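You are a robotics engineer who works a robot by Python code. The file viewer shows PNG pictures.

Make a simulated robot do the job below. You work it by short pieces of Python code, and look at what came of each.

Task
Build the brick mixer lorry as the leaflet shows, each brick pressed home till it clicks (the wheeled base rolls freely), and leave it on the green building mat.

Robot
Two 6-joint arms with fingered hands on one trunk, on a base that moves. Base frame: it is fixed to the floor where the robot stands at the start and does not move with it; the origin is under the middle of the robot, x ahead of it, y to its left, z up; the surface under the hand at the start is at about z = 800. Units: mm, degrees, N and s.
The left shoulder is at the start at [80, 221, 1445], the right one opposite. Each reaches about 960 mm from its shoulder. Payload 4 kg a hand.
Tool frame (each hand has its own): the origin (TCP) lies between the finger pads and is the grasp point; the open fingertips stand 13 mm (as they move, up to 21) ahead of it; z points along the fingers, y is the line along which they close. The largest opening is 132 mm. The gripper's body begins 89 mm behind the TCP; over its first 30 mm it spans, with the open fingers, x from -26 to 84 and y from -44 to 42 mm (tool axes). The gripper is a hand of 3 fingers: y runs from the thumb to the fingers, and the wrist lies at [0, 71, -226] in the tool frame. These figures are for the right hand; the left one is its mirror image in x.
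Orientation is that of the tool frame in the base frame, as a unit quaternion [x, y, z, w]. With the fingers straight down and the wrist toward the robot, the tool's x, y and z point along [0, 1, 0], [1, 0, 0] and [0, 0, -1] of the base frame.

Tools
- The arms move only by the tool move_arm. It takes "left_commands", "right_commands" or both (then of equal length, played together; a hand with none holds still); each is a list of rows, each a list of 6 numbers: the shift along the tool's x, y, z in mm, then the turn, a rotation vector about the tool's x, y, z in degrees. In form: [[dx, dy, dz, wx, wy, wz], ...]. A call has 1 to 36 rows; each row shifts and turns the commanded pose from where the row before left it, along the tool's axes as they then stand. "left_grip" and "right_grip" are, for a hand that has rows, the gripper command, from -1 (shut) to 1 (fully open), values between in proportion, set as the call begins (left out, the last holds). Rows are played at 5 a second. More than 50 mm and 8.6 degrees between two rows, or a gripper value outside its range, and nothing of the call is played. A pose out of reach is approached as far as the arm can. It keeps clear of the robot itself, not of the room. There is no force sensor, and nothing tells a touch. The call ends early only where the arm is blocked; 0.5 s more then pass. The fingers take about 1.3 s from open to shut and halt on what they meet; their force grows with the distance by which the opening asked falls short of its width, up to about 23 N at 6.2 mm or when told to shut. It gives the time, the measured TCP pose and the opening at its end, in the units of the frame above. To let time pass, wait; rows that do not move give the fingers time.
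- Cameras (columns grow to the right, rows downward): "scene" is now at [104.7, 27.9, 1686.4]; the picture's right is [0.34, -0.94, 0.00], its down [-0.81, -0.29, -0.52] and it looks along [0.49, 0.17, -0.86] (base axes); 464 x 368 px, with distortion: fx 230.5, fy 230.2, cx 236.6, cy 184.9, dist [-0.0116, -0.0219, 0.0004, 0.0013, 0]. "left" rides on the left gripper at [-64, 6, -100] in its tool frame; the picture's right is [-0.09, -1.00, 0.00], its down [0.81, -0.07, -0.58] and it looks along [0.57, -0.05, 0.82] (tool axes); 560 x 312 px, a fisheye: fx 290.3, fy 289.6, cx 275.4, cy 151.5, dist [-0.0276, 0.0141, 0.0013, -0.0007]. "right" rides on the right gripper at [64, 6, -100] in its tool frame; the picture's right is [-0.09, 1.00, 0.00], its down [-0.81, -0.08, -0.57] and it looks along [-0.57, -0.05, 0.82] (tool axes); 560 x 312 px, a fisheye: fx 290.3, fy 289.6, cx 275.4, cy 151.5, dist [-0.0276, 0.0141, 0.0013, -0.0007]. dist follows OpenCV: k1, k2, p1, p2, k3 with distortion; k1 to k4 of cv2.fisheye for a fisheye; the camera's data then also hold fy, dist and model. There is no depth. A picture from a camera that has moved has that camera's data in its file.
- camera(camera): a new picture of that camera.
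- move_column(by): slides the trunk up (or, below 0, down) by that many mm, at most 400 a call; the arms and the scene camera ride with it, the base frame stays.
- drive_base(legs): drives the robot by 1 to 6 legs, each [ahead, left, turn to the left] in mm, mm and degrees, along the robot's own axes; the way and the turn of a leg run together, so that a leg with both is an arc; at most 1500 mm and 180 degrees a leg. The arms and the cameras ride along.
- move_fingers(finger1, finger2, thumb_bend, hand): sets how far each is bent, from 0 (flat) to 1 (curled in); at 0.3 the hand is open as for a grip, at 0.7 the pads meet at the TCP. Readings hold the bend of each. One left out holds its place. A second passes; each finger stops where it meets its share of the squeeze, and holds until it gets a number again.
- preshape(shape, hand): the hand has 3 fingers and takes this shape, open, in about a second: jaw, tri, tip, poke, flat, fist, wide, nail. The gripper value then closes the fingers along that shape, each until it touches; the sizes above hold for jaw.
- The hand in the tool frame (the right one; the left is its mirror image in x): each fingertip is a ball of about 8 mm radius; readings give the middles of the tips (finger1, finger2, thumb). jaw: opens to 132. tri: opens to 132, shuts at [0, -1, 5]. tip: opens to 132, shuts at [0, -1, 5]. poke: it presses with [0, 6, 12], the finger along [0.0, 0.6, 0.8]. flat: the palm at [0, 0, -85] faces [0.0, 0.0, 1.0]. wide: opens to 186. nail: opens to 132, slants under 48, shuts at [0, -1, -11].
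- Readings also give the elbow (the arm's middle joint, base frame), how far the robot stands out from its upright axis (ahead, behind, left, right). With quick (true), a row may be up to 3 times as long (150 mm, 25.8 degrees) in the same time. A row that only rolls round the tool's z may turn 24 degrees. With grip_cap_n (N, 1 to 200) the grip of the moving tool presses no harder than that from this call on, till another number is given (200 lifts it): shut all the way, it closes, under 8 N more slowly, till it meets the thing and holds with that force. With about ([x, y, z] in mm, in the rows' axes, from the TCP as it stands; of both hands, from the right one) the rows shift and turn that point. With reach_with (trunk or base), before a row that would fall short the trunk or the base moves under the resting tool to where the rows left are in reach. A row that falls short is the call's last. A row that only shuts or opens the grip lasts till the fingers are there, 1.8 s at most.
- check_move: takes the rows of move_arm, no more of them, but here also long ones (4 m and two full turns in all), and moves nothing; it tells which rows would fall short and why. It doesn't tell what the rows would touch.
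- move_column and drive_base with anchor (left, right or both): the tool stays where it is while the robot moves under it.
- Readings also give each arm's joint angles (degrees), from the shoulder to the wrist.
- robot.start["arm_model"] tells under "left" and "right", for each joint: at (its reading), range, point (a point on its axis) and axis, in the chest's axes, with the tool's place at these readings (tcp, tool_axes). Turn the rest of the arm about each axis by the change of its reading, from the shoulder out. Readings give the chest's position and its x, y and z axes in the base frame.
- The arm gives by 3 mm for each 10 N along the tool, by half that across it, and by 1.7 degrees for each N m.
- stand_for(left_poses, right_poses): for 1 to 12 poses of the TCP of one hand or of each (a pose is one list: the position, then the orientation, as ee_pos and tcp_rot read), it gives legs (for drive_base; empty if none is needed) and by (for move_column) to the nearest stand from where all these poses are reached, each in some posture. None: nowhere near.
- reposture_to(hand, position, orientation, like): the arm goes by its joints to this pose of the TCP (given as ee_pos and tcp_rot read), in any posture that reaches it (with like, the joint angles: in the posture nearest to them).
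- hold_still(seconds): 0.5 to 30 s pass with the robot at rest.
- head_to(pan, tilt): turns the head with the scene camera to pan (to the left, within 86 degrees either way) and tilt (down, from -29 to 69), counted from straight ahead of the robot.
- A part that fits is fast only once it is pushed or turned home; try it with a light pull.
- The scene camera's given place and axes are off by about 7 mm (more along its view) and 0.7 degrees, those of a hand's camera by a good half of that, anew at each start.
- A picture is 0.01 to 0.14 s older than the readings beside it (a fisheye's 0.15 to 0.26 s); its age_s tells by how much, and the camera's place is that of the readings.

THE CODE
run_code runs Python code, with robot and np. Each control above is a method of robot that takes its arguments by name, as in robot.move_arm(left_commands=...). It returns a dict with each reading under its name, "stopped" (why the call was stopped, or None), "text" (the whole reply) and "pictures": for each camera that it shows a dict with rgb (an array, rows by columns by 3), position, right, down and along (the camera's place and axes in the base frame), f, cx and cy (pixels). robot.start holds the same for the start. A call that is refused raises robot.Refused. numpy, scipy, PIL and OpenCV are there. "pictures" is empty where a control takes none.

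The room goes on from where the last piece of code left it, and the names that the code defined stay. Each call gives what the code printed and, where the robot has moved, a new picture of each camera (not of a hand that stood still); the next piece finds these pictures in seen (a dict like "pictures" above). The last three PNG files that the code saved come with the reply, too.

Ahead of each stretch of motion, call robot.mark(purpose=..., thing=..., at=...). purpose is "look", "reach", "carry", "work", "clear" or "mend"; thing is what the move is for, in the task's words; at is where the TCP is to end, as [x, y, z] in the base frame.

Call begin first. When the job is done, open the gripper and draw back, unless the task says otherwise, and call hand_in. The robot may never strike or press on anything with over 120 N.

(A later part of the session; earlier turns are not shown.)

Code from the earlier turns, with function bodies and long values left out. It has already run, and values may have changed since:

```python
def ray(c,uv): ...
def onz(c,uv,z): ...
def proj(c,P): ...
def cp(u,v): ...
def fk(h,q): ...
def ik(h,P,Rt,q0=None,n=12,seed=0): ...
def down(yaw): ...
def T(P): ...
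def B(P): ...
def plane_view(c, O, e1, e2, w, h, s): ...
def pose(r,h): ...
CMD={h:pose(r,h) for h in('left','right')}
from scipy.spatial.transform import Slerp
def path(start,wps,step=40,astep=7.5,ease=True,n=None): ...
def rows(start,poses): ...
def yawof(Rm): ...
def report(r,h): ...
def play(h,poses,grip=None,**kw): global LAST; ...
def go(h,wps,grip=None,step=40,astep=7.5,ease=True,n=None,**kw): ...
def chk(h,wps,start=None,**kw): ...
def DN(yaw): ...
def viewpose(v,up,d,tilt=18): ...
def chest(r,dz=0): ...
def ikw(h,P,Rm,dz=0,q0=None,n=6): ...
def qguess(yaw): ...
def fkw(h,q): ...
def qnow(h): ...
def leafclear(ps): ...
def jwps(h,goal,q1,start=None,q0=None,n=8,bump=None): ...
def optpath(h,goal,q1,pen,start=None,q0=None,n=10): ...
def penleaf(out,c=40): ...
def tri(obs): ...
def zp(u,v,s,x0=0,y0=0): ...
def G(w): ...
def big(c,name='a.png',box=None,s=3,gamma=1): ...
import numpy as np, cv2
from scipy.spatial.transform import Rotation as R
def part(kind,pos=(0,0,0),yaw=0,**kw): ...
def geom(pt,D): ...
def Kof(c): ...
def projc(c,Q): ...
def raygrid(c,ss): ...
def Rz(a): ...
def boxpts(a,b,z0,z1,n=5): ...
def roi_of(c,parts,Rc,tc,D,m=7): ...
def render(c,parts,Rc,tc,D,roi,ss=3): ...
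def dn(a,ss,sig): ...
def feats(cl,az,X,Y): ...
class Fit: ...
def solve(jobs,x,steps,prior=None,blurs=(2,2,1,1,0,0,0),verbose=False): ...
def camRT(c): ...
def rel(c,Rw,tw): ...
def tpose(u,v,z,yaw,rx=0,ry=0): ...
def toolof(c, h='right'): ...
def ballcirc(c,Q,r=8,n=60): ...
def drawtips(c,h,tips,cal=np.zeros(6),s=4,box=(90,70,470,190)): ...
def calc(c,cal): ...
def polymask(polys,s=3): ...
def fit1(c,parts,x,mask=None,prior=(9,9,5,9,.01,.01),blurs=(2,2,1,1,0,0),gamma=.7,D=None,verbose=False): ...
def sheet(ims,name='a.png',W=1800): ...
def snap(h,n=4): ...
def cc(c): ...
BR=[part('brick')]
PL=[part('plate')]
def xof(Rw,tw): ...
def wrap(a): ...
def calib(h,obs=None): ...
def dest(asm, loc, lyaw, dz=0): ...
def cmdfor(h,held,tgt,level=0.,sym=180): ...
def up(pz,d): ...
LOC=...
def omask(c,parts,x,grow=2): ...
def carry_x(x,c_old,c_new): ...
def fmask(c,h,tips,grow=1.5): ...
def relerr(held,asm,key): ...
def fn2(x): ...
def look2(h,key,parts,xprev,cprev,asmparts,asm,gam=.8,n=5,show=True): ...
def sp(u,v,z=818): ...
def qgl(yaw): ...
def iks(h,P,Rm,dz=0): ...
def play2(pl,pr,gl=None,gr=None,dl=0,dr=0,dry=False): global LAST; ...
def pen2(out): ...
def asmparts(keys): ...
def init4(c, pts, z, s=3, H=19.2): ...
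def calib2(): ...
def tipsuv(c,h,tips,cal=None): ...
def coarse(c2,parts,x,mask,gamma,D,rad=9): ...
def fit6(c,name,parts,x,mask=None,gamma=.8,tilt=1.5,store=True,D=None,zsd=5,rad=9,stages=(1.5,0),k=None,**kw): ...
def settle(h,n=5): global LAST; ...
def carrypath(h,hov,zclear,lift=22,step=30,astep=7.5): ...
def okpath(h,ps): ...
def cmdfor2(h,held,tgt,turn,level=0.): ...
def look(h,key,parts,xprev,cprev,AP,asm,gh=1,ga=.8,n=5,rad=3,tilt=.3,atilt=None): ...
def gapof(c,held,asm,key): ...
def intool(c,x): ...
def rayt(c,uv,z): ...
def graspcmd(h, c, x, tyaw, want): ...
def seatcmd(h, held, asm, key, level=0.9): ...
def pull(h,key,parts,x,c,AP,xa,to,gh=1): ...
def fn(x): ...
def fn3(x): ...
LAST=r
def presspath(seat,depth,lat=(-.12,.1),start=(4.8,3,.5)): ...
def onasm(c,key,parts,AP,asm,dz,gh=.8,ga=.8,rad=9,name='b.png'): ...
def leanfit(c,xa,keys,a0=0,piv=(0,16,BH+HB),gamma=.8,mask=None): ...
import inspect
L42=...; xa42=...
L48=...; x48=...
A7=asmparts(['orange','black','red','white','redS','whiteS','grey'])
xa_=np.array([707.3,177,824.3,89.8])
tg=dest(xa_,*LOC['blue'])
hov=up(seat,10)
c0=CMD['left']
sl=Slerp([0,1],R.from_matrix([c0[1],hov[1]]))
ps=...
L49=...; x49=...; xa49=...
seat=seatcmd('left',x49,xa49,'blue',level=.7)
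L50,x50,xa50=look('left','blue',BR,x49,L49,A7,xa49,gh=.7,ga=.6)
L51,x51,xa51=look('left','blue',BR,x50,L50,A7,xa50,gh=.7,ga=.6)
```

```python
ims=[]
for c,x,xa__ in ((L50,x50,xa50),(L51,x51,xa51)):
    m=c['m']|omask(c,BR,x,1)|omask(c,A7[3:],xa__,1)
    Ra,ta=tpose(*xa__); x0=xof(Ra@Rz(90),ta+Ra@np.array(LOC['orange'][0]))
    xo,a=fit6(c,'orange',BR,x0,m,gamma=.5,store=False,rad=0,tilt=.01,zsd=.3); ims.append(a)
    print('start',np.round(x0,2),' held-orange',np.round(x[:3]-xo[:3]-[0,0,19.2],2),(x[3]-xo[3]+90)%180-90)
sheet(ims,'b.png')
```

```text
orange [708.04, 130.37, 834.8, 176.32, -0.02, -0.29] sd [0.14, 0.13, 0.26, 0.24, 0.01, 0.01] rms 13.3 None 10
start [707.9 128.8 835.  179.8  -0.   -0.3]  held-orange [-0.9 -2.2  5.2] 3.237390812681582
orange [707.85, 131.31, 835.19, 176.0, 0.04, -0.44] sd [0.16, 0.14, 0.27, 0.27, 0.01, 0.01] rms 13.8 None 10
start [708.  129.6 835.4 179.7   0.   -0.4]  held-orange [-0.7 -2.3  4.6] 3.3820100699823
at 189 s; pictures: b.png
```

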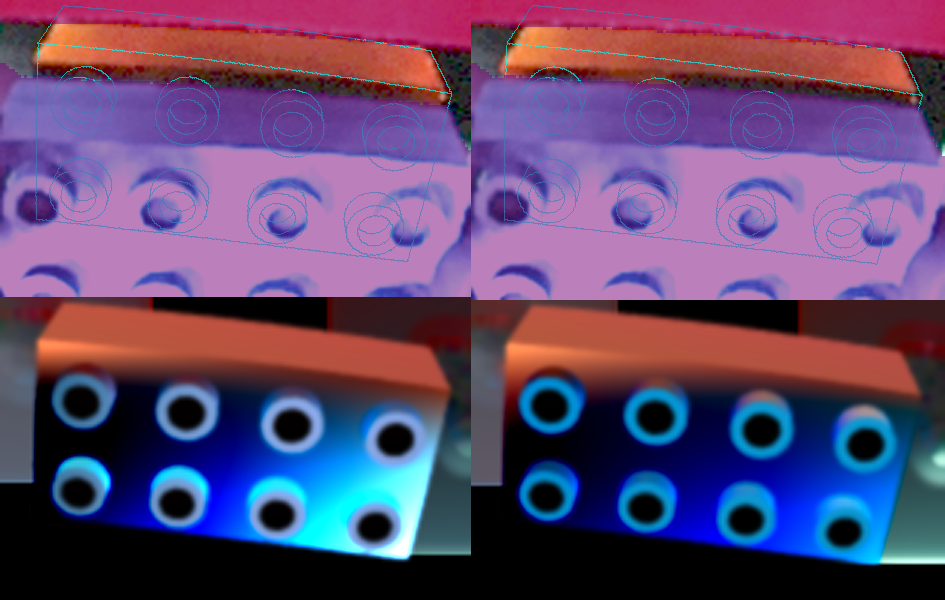

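```python
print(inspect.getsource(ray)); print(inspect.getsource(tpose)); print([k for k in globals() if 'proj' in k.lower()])
from scipy.ndimage import map_coordinates
def pj(c,Pt):
    c2=cc(c); return proj(c2,B(Pt))
def edgescan(c,p0,p1,d,rng=3,n=12,ch=None):
    # profile across the edge p0-p1 (table axes) along direction d
    ts=np.linspace(-rng,rng,61); prof=[]
    I=c['rgb'].astype(float); I=I.mean(2) if ch is None else I@np.array(ch)
    for t in ts:
        Q=np.array([np.array(p0)+(np.array(p1)-np.array(p0))*s+np.array(d)*t for s in np.linspace(0,1,n)])
        uv=pj(c,Q); prof.append(map_coordinates(I,[uv[:,1],uv[:,0]],order=3).mean())
    prof=np.array(prof); g=np.abs(np.gradient(prof)); k=g.argmax(); w=np.where(g>.5*g[k],g,0)*(np.abs(ts-ts[k])<1.2)
    return (w@ts)/w.sum(),prof[0],prof[-1]
for c,x,xa__ in ((L50,x50,xa50),(L51,x51,xa51)):
    Ra,ta=tpose(*xa__); W=lambda p: T(ta+Ra@np.array(p,float)); dy=T(Ra[:,1])
    for sy in (1,-1):
        print('orange end',sy,np.round(edgescan(c,W([-32.1,sy*31.92,19]),W([-32.1,sy*31.92,27]),dy,ch=[1,0,-1]),2),
              'blue end',np.round(edgescan(c,W([-32.1-.6,sy*31.92,28.8+6]),W([-32.1-.6,sy*31.92,28.8+13]),dy,ch=[-1,0,1]),2))
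```

```text
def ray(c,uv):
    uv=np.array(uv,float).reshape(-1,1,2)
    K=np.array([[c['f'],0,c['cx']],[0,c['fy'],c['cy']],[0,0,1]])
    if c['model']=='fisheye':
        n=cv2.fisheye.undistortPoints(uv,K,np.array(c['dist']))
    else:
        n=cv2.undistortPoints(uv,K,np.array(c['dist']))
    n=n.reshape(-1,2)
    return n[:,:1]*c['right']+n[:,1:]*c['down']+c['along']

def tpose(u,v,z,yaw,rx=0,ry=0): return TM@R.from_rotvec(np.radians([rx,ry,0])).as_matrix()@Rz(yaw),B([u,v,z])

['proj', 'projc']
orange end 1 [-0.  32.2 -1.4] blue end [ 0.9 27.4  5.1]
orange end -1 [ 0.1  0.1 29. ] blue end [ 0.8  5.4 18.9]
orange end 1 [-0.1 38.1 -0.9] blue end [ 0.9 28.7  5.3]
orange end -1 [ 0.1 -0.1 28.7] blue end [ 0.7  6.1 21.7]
at 189 s; pictures: none, as the robot has not moved
```

```python
go('left',[up(CMD['left'],[.8,0,0])],step=5,ease=False)
L52,x52,xa52=look('left','blue',BR,x51,L51,A7,xa51,gh=.7,ga=.6); gapof(L52,x52,xa52,'blue'); print(intool(L52,x52))
def ends(c,xa__,z0=6):
    Ra,ta=tpose(*xa__); W=lambda p: T(ta+Ra@np.array(p,float)); dy=T(Ra[:,1])
    for sy in (1,-1):
        print('orange end',sy,round(edgescan(c,W([-32.1,sy*31.92,19]),W([-32.1,sy*31.92,27]),dy,ch=[1,0,-1])[0],2),
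              'blue end',round(edgescan(c,W([-32.1-.6,sy*31.92,28.8+z0]),W([-32.1-.6,sy*31.92,28.8+z0+7]),dy,ch=[-1,0,1])[0],2))
ends(L52,xa52)
```

```text
left t 189.2 T [709.1 129.9 877.7] yaw -181.18 err [-1.1 -0.1  0. ] [-0.01, -0.0, -0.09] open 58.0 q [-31.7, 16.8, 0.0, 69.3, -22.8, -53.5, -141.0] stopped None
 snap left tool by camera [709.59, 131.14, 877.48] yaw -181.24
held [707.32, 129.09, 858.12, -0.46, -0.24, -0.38] sd [0.04, 0.07, 0.07, 0.08, 0.1, 0.12] rms 25.7 (np.float64(0.73), 0, 0) 5
asm [708.26, 177.48, 825.08, 89.87, 0.05, -0.85] sd [0.02, 0.02, 0.05, 0.05, 0.02, 0.02] rms 21.6 (np.float64(0.61), -3, 0) 9
in base axes (x to rear, y to robot): off [-0.36, 0.35, 4.29] yaw -0.33 tilt [0.46, 0.29]
lean [0.0023, -0.0004, 1.0]
gap with the depth bias taken out 4.80 rest [-0.01, 0.34]
[ 1.9  1.7 19.4]
orange end 1 0.62 blue end 0.69
orange end -1 0.7 blue end 0.29
at 190 s; pictures: scene, b.png, a.png
```

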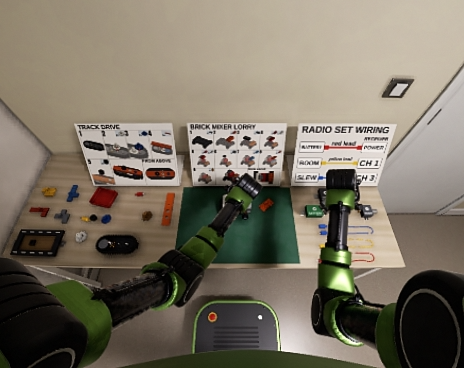

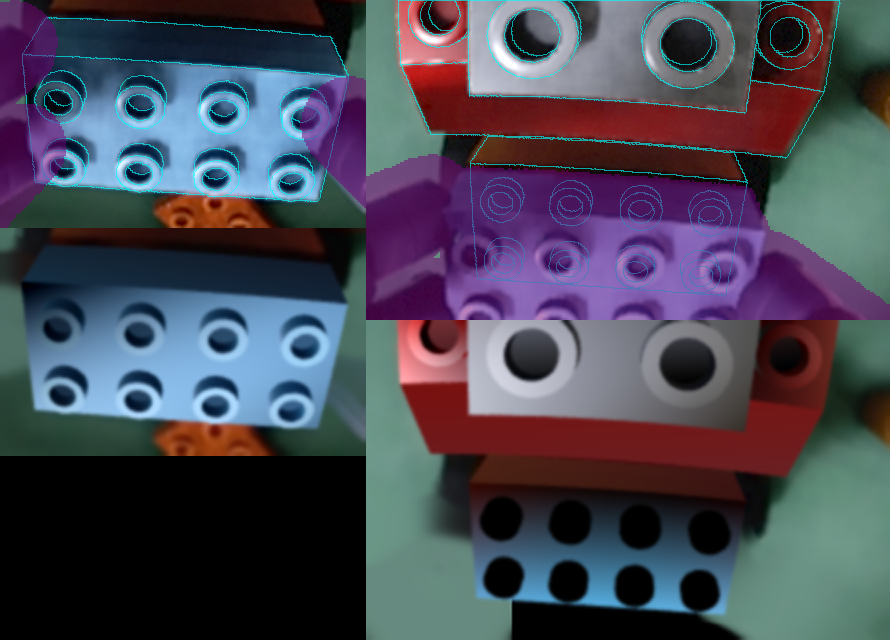

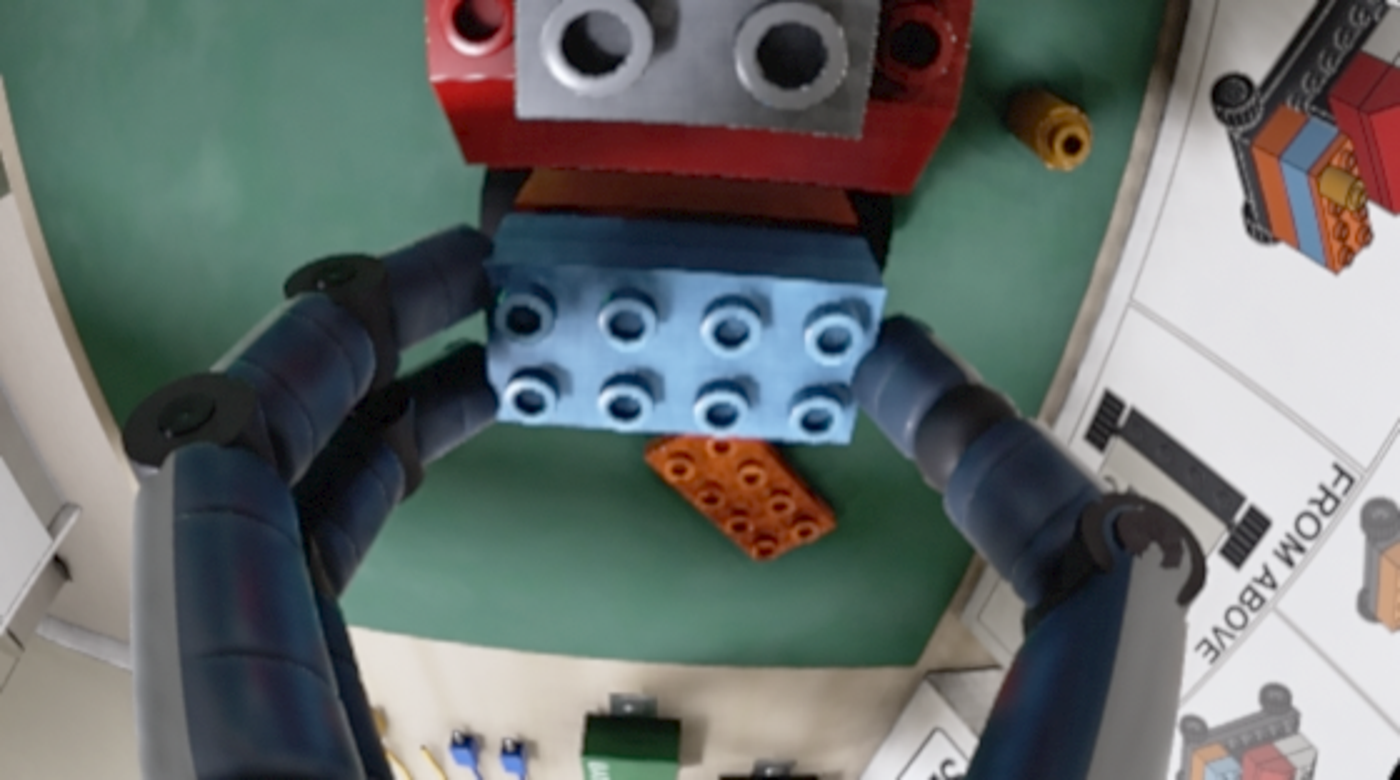

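```python
seat=up(CMD['left'],[-.25,0,-4.6])
robot.mark(purpose='work',thing='blue 2x4 brick',at=seat[0].tolist())
play('left',presspath(seat,18,lat=(-.2,.14),start=(2.8,.5)))
L53,x53,xa53=look('left','blue',BR,x52,L52,A7,xa52,gh=.7,ga=.6,rad=12); gapof(L53,x53,xa53,'blue'); print(intool(L53,x53),LAST['left_fingertips'])
big(L53,'c.png',box=(170,30,400,190),s=6,gamma=.5)
```

```text
left t 191.8 T [709.9 130.2 865.8] yaw -181.19 err [ 3.7 -2.2 10.7] [-0.38, -0.46, -0.09] open 58.0 q [-31.5, 17.3, 0.0, 66.3, -23.4, -50.7, -139.8] stopped None
 snap left tool by camera [708.79, 132.23, 866.14] yaw -181.18
held [706.45, 130.01, 853.66, -0.5, -0.38, -0.53] sd [0.04, 0.06, 0.06, 0.07, 0.09, 0.1] rms 25.1 (np.float64(0.53), 0, 10) 8
asm [708.11, 178.52, 825.96, 89.56, 0.11, -1.04] sd [0.02, 0.02, 0.04, 0.05, 0.02, 0.02] rms 24.6 (np.float64(0.44), -2, -4) 5
in base axes (x to rear, y to robot): off [-0.46, 0.78, -0.98] yaw -0.06 tilt [0.51, 0.5]
lean [0.0004, -0.0006, 1.0]
gap with the depth bias taken out -0.38 rest [-0.02, 0.78]
[ 2.1  2.  12.6] [[-11.1, 38.3, 4.5], [11.7, 37.3, 4.1], [-0.2, -36.4, 3.2]]
at 192 s; pictures: scene, left, b.png, a.png, c.png
```

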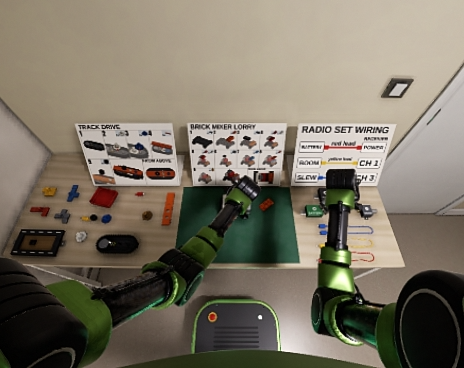

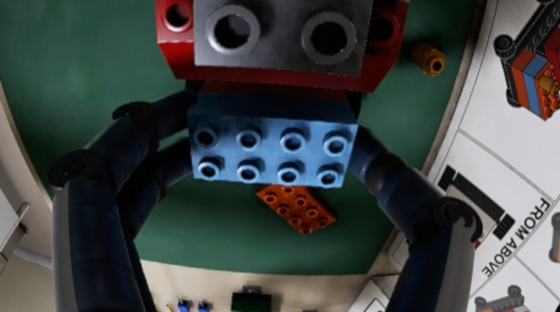

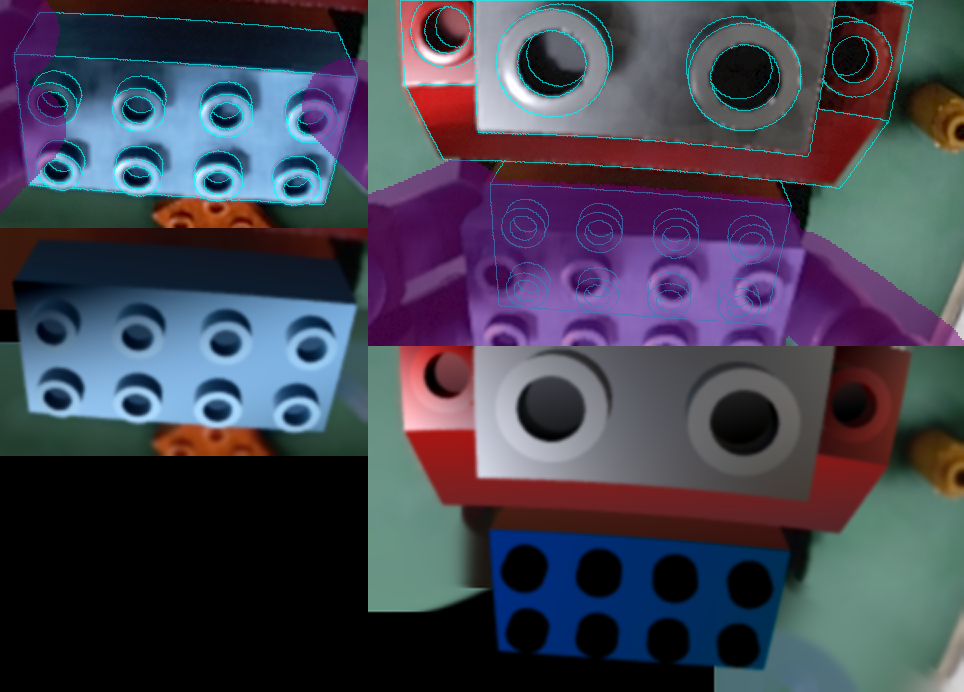

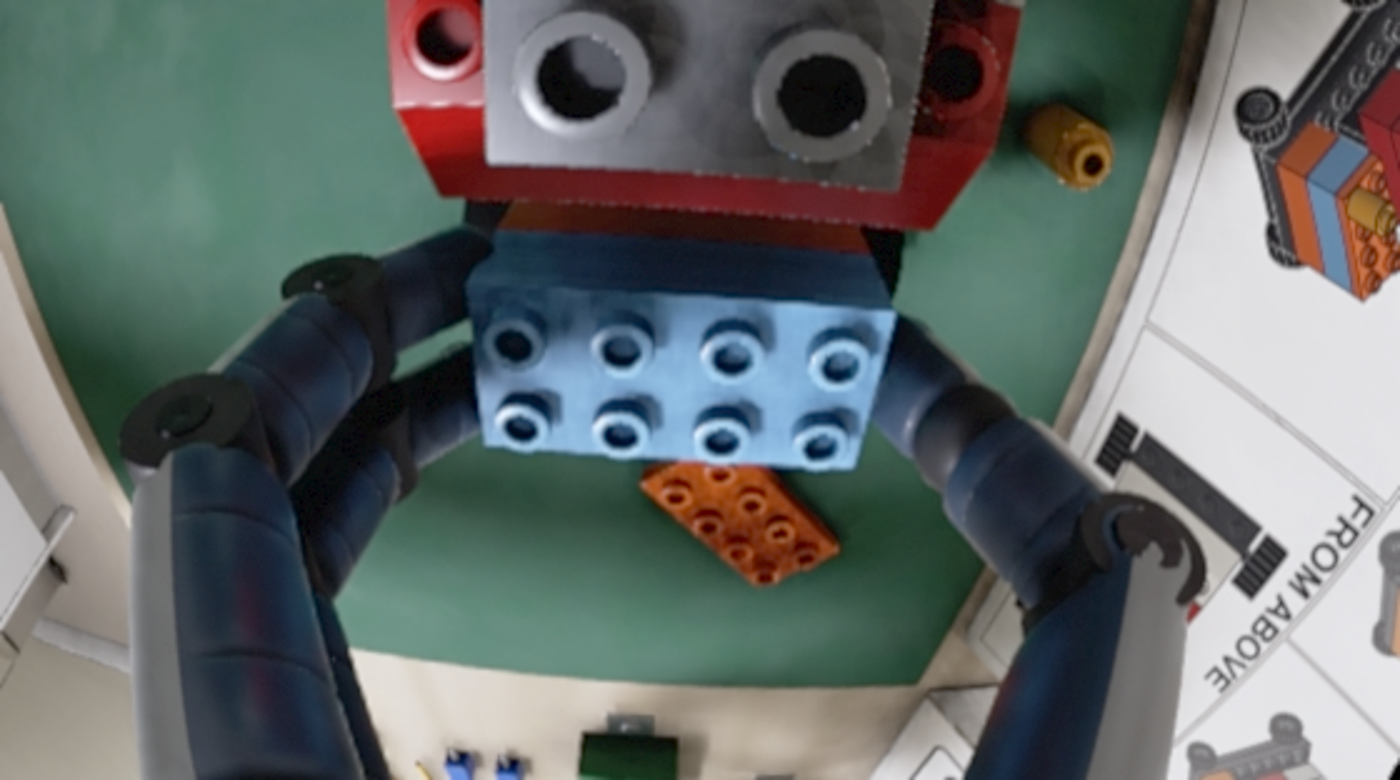

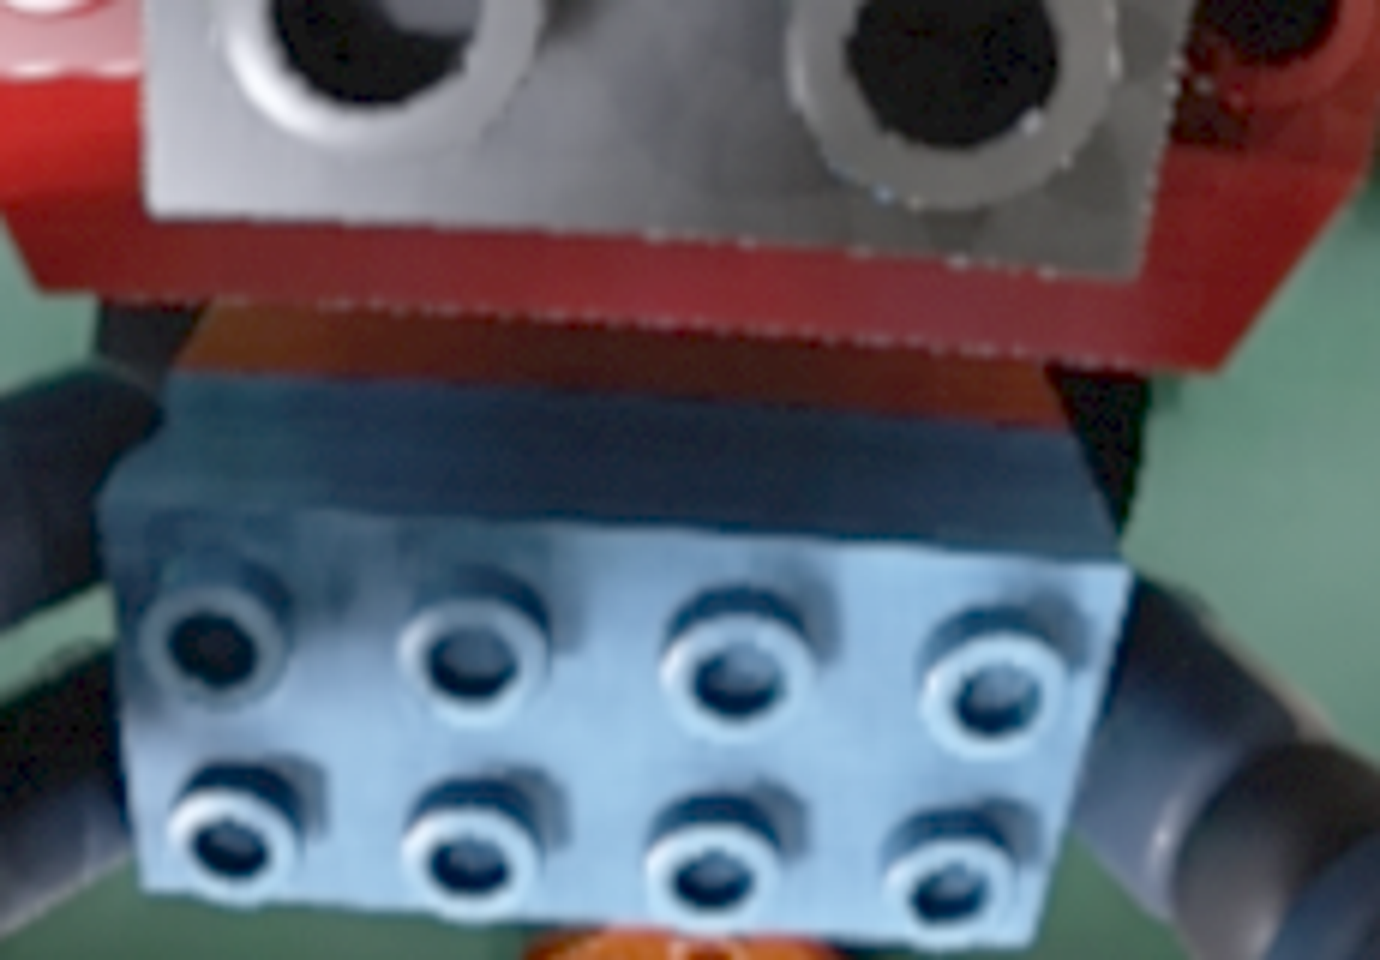

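```python
L54,x54,xa54=pull('left','blue',BR,x53,L53,A7,xa53,up(seat,[0,0,-2.5]),gh=.7); print(intool(L54,x54),LAST['chest axes'][2]); big(L54,gamma=.6,s=2.5); big(L54,'c.png',box=(170,30,400,190),s=6,gamma=.5)
```

```text
left t 193.5 T [709.  130.  870.1] yaw -181.18 err [-0.9  0.  -0.5] [-0.09, -0.08, -0.09] open 58.0 q [-31.6, 17.1, 0.0, 67.5, -23.1, -52.1, -140.4] stopped None
 snap left tool by camera [710.67, 131.72, 870.72] yaw -181.16
held [708.11, 129.29, 856.83, -0.56, -2.0, -0.8] sd [0.04, 0.06, 0.06, 0.08, 0.1, 0.11] rms 26.4 (np.float64(0.67), -1, -3) 6
asm [708.38, 179.33, 827.53, 89.76, 0.04, -0.22] sd [0.02, 0.02, 0.05, 0.07, 0.02, 0.02] rms 23.3 (np.float64(0.44), 0, -6) 4
in base axes (x to rear, y to robot): off [-2.02, -0.06, 0.54] yaw -0.31 tilt [-0.6, 2.04]
gap with the depth bias taken out 3.20 rest [-0.11, -0.07]
[ 2.3  2.2 14. ] [0.0025, -0.0004, 1.0]
at 194 s; pictures: scene, left, b.png, a.png, c.png
```

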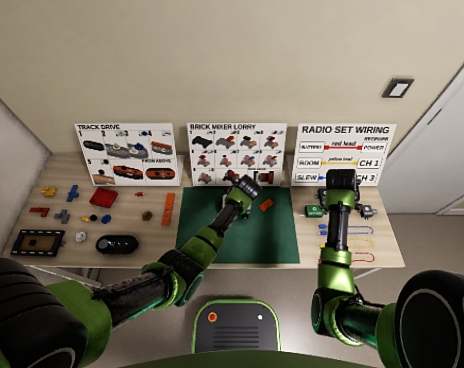

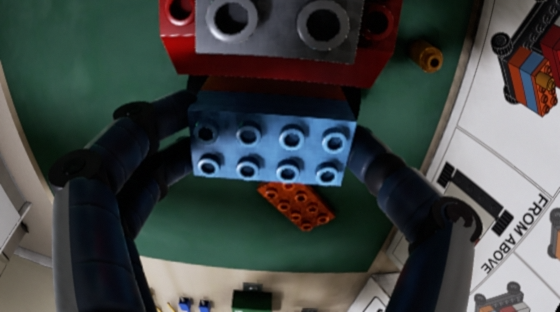

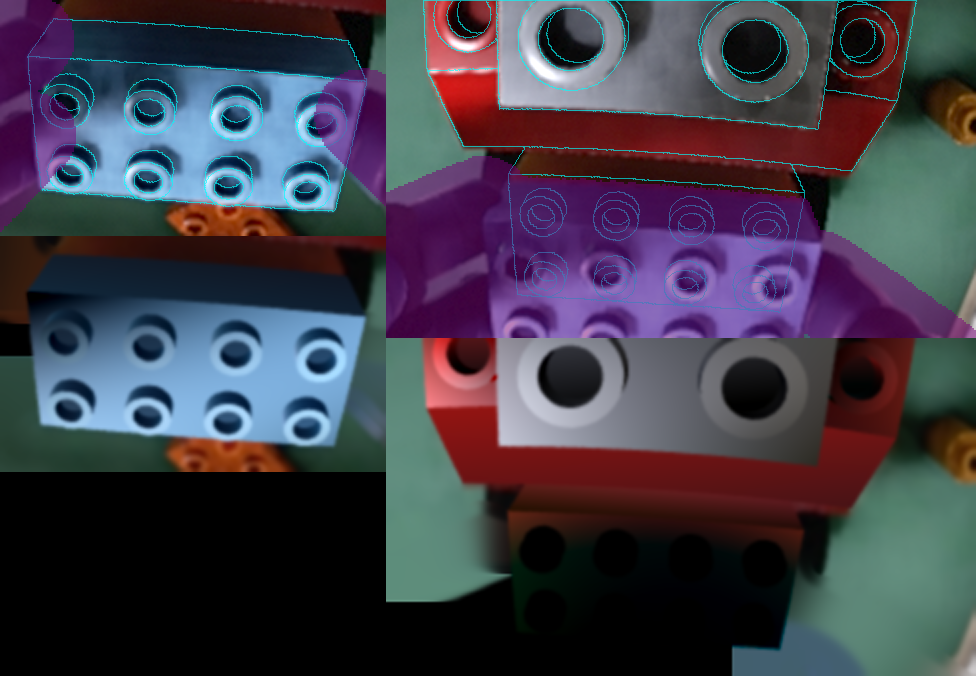

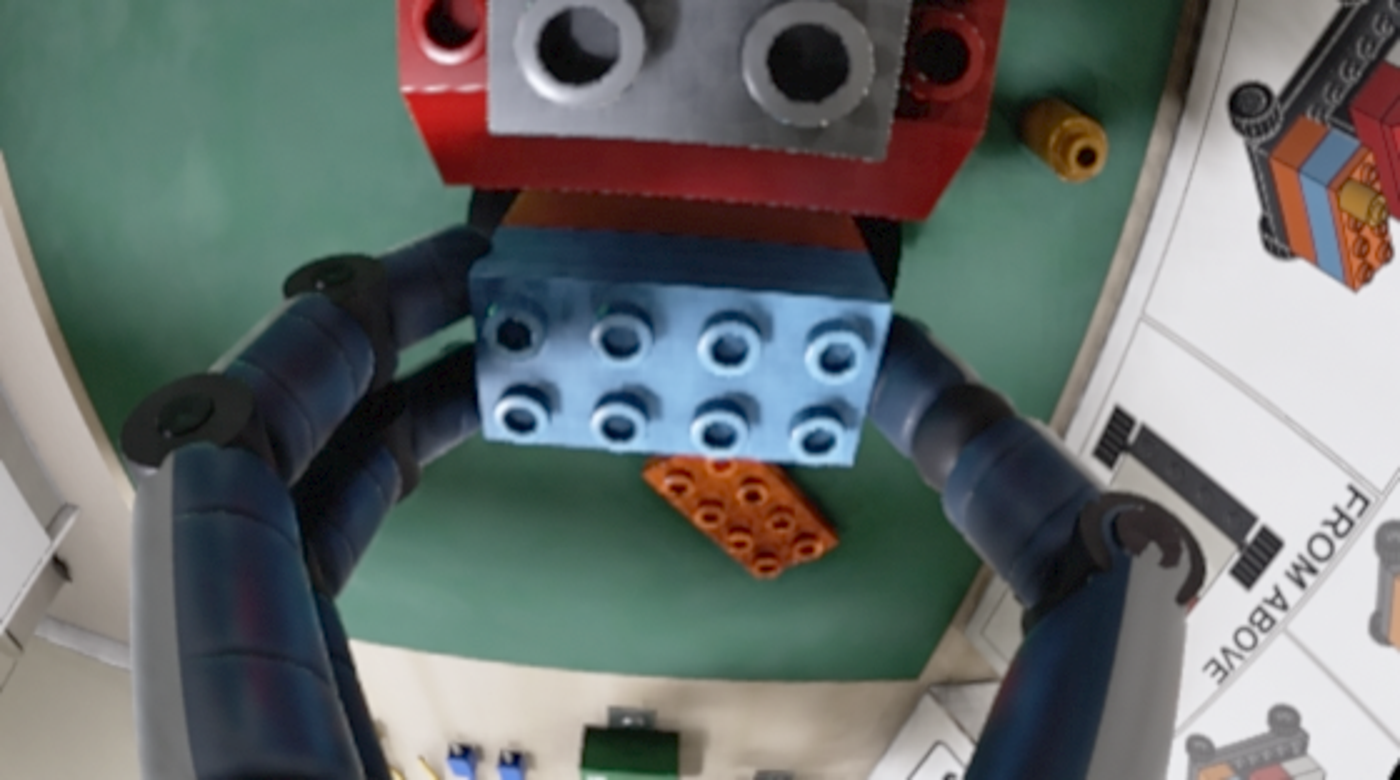

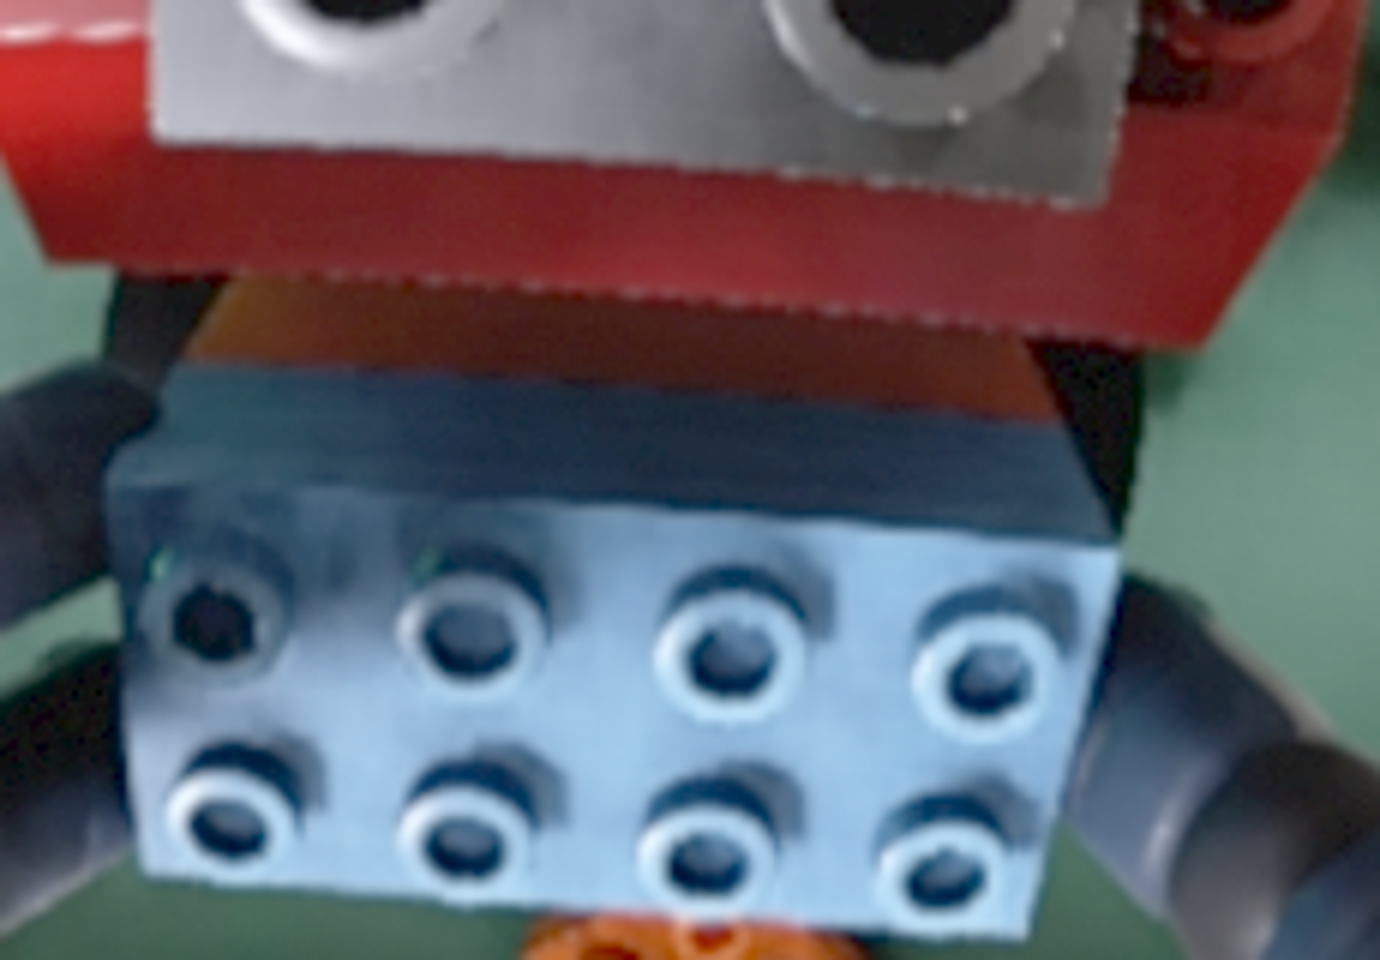

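```python
K8=['orange','black','red','white','redS','whiteS','grey','blue']; A8=asmparts(K8)
ims=[]
for c,x0 in ((L53,np.r_[xa53[:4],0,0]),(L54,np.r_[708.3,178.3,826.5,89.7,-1.5,0])):
    xq,a=fit6(c,'all',A8,x0,c['m'],gamma=.6,tilt=2,store=False,rad=0); ims.append(a)
    x,_=fit6(c,'blue',BR,x54 if c is L54 else x53,c['m'],gamma=.7,store=False,rad=0); relerr(x,xq,'blue')
sheet(ims,'b.png')
```

```text
all [707.71, 178.72, 825.6, 89.29, 0.32, -0.82] sd [0.01, 0.02, 0.03, 0.02, 0.02, 0.02] rms 25.4 None 7
blue [706.44, 129.97, 853.63, -0.51, -0.41, -0.51] sd [0.04, 0.06, 0.06, 0.07, 0.1, 0.1] rms 25.1 None 3
in base axes (x to rear, y to robot): off [-0.6, 0.26, -0.49] yaw 0.20 tilt [0.31, 0.73]
all [708.89, 177.66, 827.81, 89.35, -1.04, -0.6] sd [0.01, 0.02, 0.03, 0.02, 0.02, 0.02] rms 24.9 None 8
blue [708.12, 129.28, 856.84, -0.57, -2.02, -0.8] sd [0.04, 0.06, 0.06, 0.08, 0.1, 0.11] rms 26.4 None 3
in base axes (x to rear, y to robot): off [-0.89, -0.08, -0.64] yaw 0.08 tilt [-0.21, 0.98]
at 194 s; pictures: b.png
```

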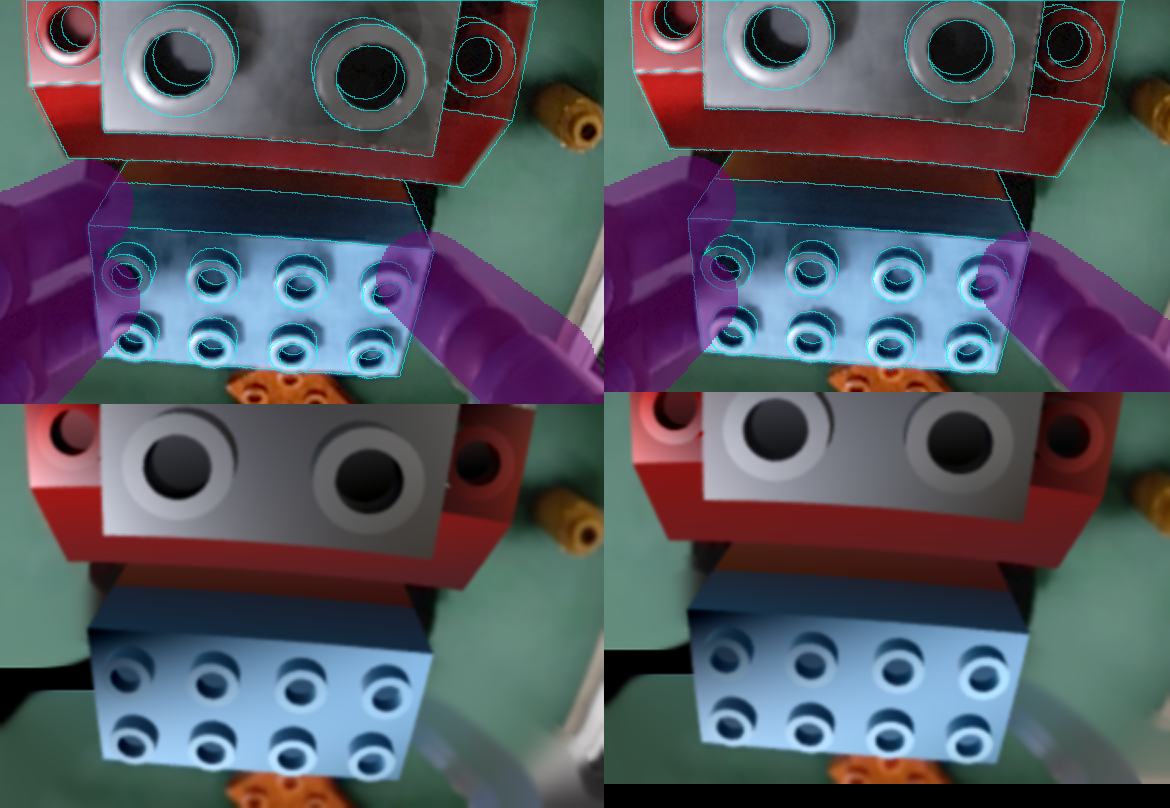

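```python
RD=[part('round')]
ims=[]
for c,uv in ((L52,(1065,140)),(L53,(1088,162))):
    q=T(onz(cc(c),[zp(*uv,2.5)],802.5+23.5))[0]; print('yellow top',q)
    x,a=fit6(c,'yellow',RD,[q[0],q[1],802.5,0],c['m'],gamma=.7,store=False,rad=6,tilt=.01,zsd=.5); ims.append(a)
xp,a=fit6(L52,'plate',PL,[735,33,802.5,-49.3],L52['m']|omask(L52,BR,x52),gamma=.7,store=False,rad=9,tilt=.3,zsd=.7); ims.append(a)
sheet(ims,'b.png')
Ra,ta=tpose(*xa42)
for uv in ((437,30),(532,33),(778,55),(876,62),(485,5),(828,30)):
    print(uv,[np.round(Ra.T@(onz(cc(L42),[zp(*uv,2.5)],z)[0]-ta),1).tolist() for z in (818,)])
for yw in (170,180,190,200,215):
    for z in (823,870):
        q=iks('left',B([803,166,z]),DN(yw)); print(yw,z,None if q is None else np.round(q))
print(iks('left',B([683,122,900]),DN(180)),iks('left',B([683,122,900]),DN(200)))
print(iks('right',B([735,33,814]),DN(130.7)),iks('right',B([707,130,886]),DN(180)))
```

```text
yellow top [792.3 161.5 826. ]
yellow [793.54, 161.11, 803.93, 1.53, 0.0, 0.0] sd [0.19, 0.09, 0.33, 2.01, 0.01, 0.01] rms 9.7 (np.float64(0.74), 3, 2) 14
yellow top [792.6 161.1 826. ]
yellow [793.58, 161.0, 803.23, 7.13, 0.0, 0.0] sd [0.19, 0.1, 0.28, 1.1, 0.01, 0.01] rms 9.4 (np.float64(0.74), 2, 1) 13
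plate [730.91, 31.57, 801.74, -49.19, 0.04, 0.21] sd [0.1, 0.22, 0.24, 0.21, 0.23, 0.23] rms 14.0 (np.float64(0.73), -5, 0) 10
(437, 30) [[-62.9, 40.3, -7.6]]
(532, 33) [[-34.0, 39.5, -7.6]]
(778, 55) [[35.5, 39.0, -7.7]]
(876, 62) [[63.5, 41.5, -7.8]]
(485, 5) [[-48.3, 47.7, -7.6]]
(828, 30) [[48.4, 48.4, -7.7]]
170 823 [ -22.   39.    0.   22.  -21.  -23. -151.]
170 870 [ -22.   30.    0.   47.  -13.  -38. -160.]
180 823 [ -24.   44.    0.   12.  -40.  -23. -124.]
180 870 [ -24.   31.    0.   45.  -23.  -41. -144.]
190 823 None
190 870 [ -25.   33.    0.   42.  -31.  -45. -129.]
200 823 None
200 870 [ -26.   35.    0.   38.  -37.  -49. -115.]
215 823 None
215 870 [-27.  41.   0.  27. -43. -55. -97.]
[ -34.6   13.2    0.    77.4  -25.1  -58.6 -138.3] [ -36.7   16.2    0.    73.3  -35.   -68.9 -116.4]
[-17.2  20.3   0.   52.4 -42.1 -61.9 -96.6] [ -24.5   10.5    0.    78.6  -19.5  -53.5 -149. ]
at 194 s; pictures: b.png
```

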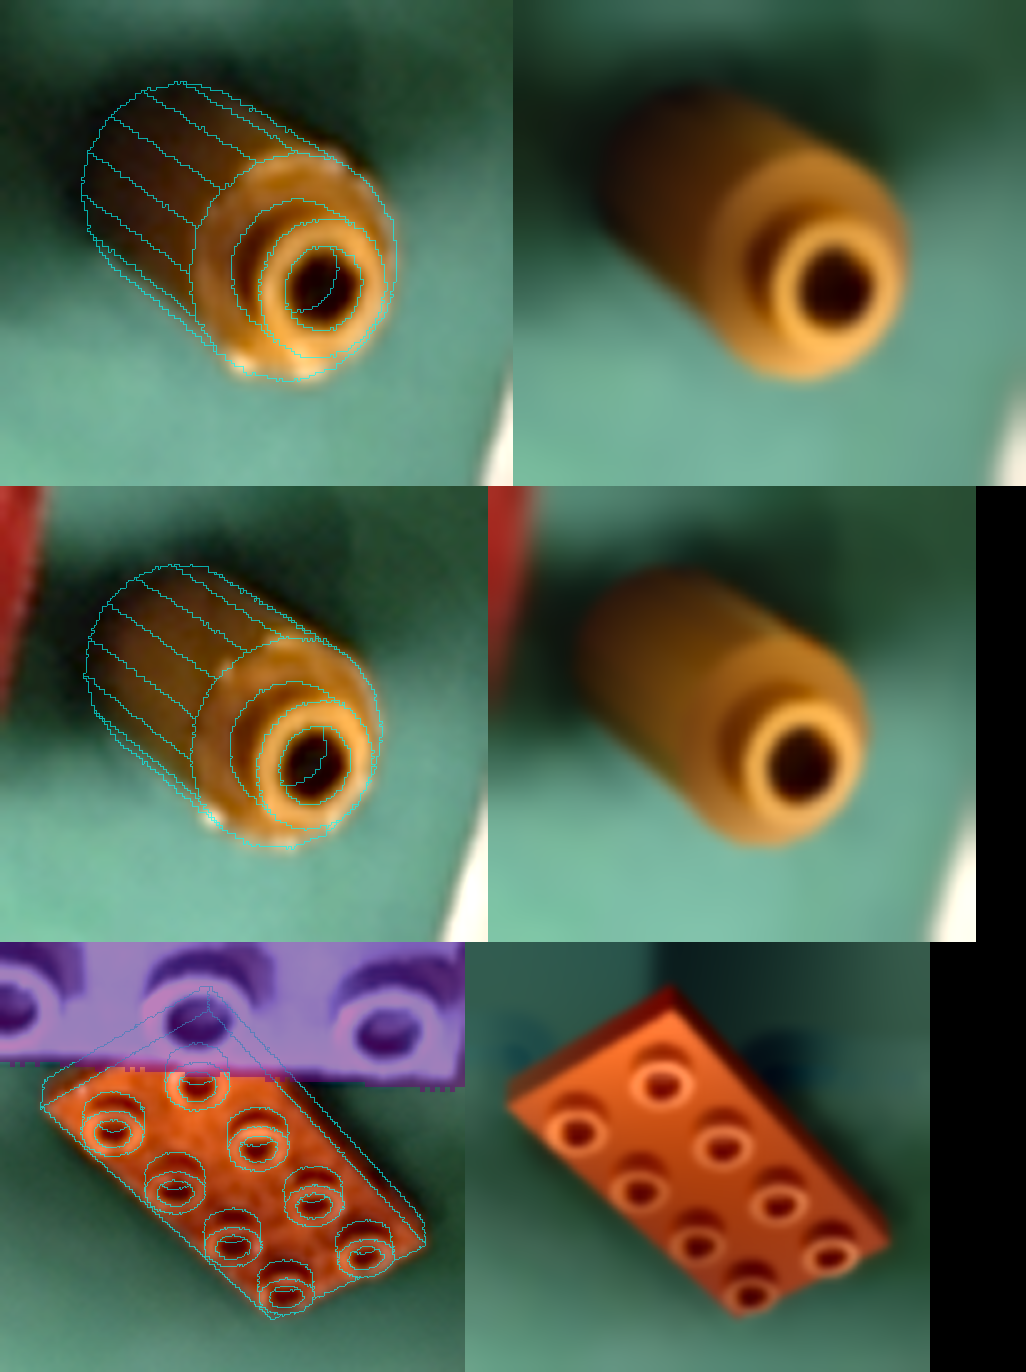

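```python
s0=up(seat,[0,0,-5.6])
pl_=path(s0,[up(s0,[0,0,30]),(B([710,152,928]),DN(180)),(B([716,230,942]),DN(182)),(B([722,320,935]),DN(185))],step=35)
hv=(B([731,31.5,866]),DN(130.8))
pr_=path(CMD['right'],[(B([700,-60,935]),DN(127)),(B([729,22,885]),DN(130.5)),hv],step=35)
if okpath('left',pl_) and okpath('right',pr_):
    robot.mark(purpose='clear',thing='blue 2x4 brick',at=pl_[-1][0].tolist())
    play('left',[s0])
    play('left',[CMD['left']],grip=G(78))
    robot.mark(purpose='reach',thing='orange 2x4 plate',at=B([731,31.5,814]).tolist())
    play2(pl_,pr_,gr=G(78),dr=2)
    R60=settle('right',5)
    xp,a=fit6(R60,'plate',PL,[731,31.5,801,-49.2],R60['m'],gamma=.7,store=False,rad=16); print(intool(R60,xp))
    sheet([a],'b.png'); big(R60,'a.png',s=2.5,gamma=.7)
```

```text
8 rows; bad [] J6 min -62.0 J7 max 163.0
9 rows; bad [] J6 min -79.0 J7 max 132.0
left t 194.5 T [709.8 130.  867.2] yaw -181.18 err [-0.1  0.1 -0.3] [-0.09, -0.08, -0.09] open 58.0 q [-31.7, 17.3, 0.0, 66.7, -23.3, -51.6, -140.0] stopped None
left t 195.8 T [709.7 130.2 867.3] yaw -181.18 err [-0.1  0.2 -0.2] [-0.01, -0.0, -0.09] open 77.4 q [-31.7, 17.3, 0.0, 66.7, -23.4, -51.6, -140.0] stopped None
left t 198.9 T [722.  321.6 932.9] yaw -175.15 err [-0.   1.6 -2.1] [-0.16, 0.01, -0.15] open 77.6 q [-9.8, 6.8, 0.0, 91.5, -10.8, -59.7, -163.0] stopped None
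right t 198.9 T [732.   31.7 864.4] yaw 130.57 err [ 1.   0.2 -1.6] [0.22, 0.06, -0.23] open 76.6 q [-16.9, 15.6, 0.0, 68.3, -38.5, -70.1, -104.6] stopped None
 snap right tool by camera [732.21, 33.1, 863.17] yaw 130.62
plate [733.93, 33.47, 801.44, -49.0, 0.1, -0.48] sd [0.05, 0.05, 0.12, 0.1, 0.24, 0.22] rms 14.5 (np.float64(0.79), 0, 6) 4
[-1.5 -1.1 61.7]
at 199 s; pictures: scene, right, left, b.png, a.png
```

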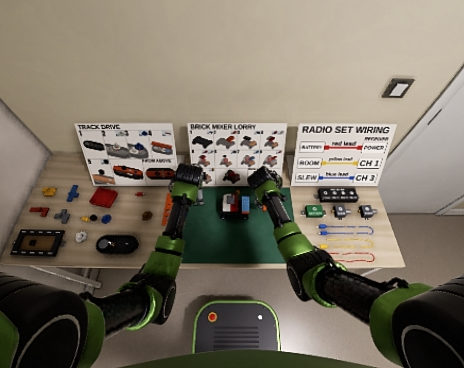

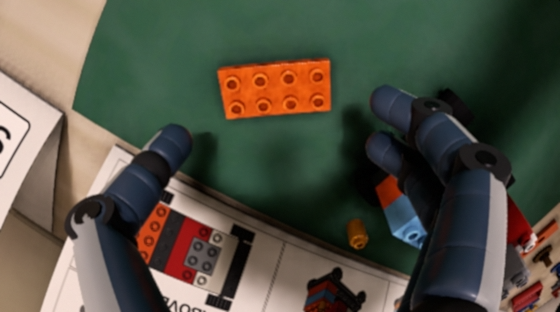

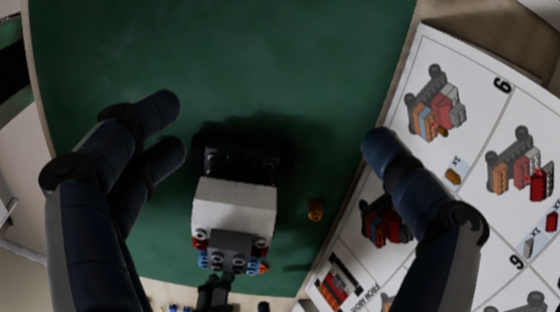

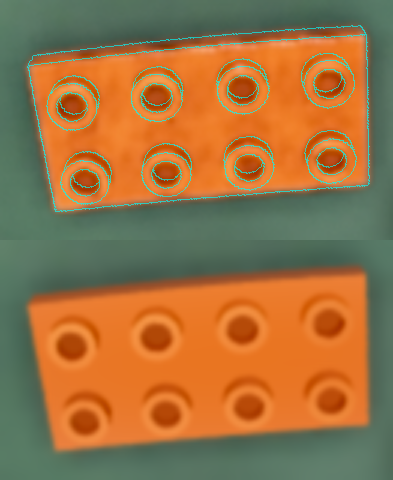

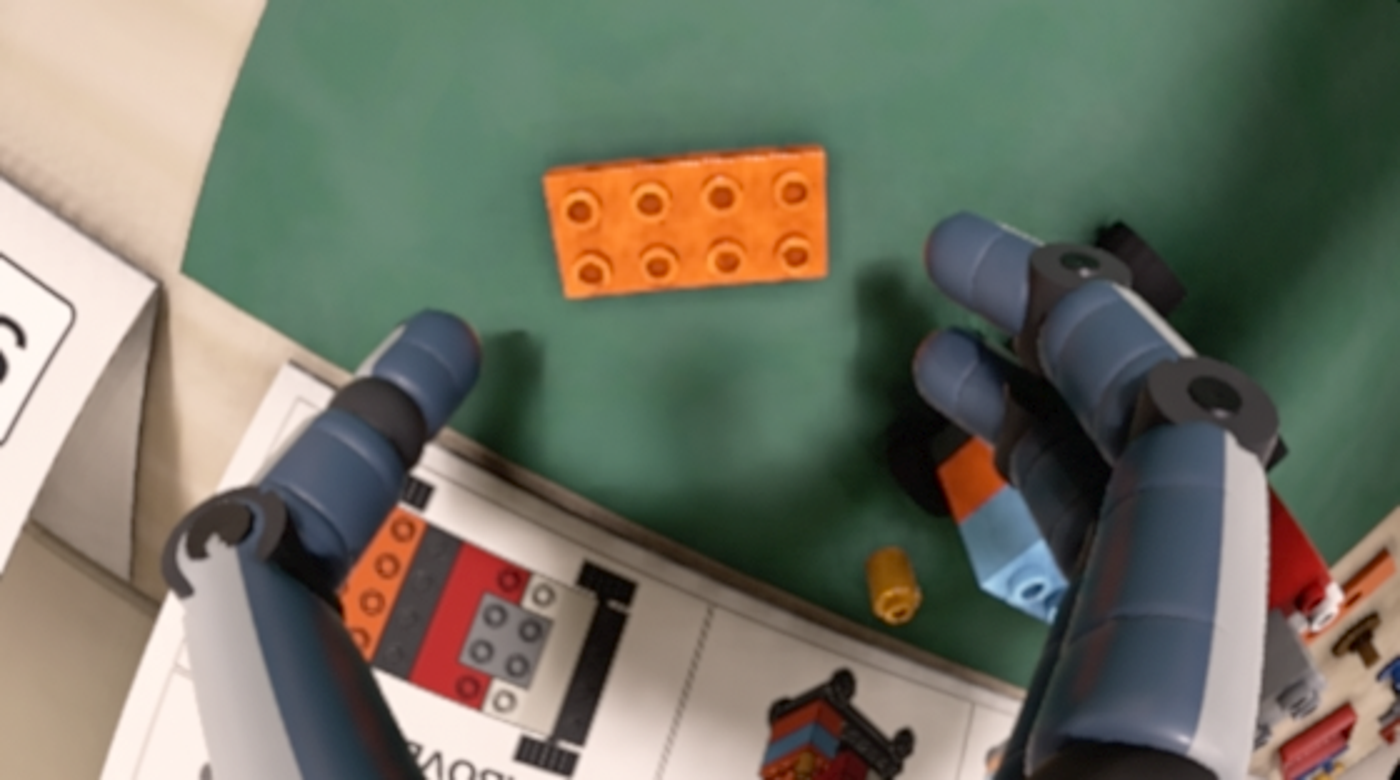

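```python
g=graspcmd('right',R60,xp,180,[-.3,-.1,13.3]); print(T(g[0]),yawof(g[1]))
go('right',[up(g,14),up(g,3),g],step=20,grip=G(73))
R61=settle('right',5)
x61,a=fit6(R61,'plate',PL,np.r_[xp[:4],0,0],R61['m'],gamma=.7,store=False,rad=6); it=intool(R61,x61); print(it,LAST['right_fingertips'])
sheet([a],'b.png'); big(R61,'a.png',s=2.5,gamma=.7)
```

```text
[732.4  31.7 817.6] 131.18463139757762
right t 201.3 T [731.9  31.1 815.5] yaw 131.08 err [-0.5 -0.6 -2.1] [0.19, 0.17, -0.1] open 72.7 q [-16.7, 18.5, 0.0, 55.9, -41.0, -62.4, -98.6] stopped None
 snap right tool by camera [734.64, 31.26, 816.14] yaw 131.03
plate [735.21, 33.25, 801.23, -49.17, 0.12, -0.65] sd [0.05, 0.04, 0.08, 0.1, 0.17, 0.17] rms 22.5 (np.float64(0.78), -2, 1) 4
[-1.7  1.  14.9] [[12.8, 43.9, 5.4], [-12.1, 44.9, 5.6], [-0.4, -45.9, 4.1]]
at 202 s; pictures: scene, right, b.png, a.png
```

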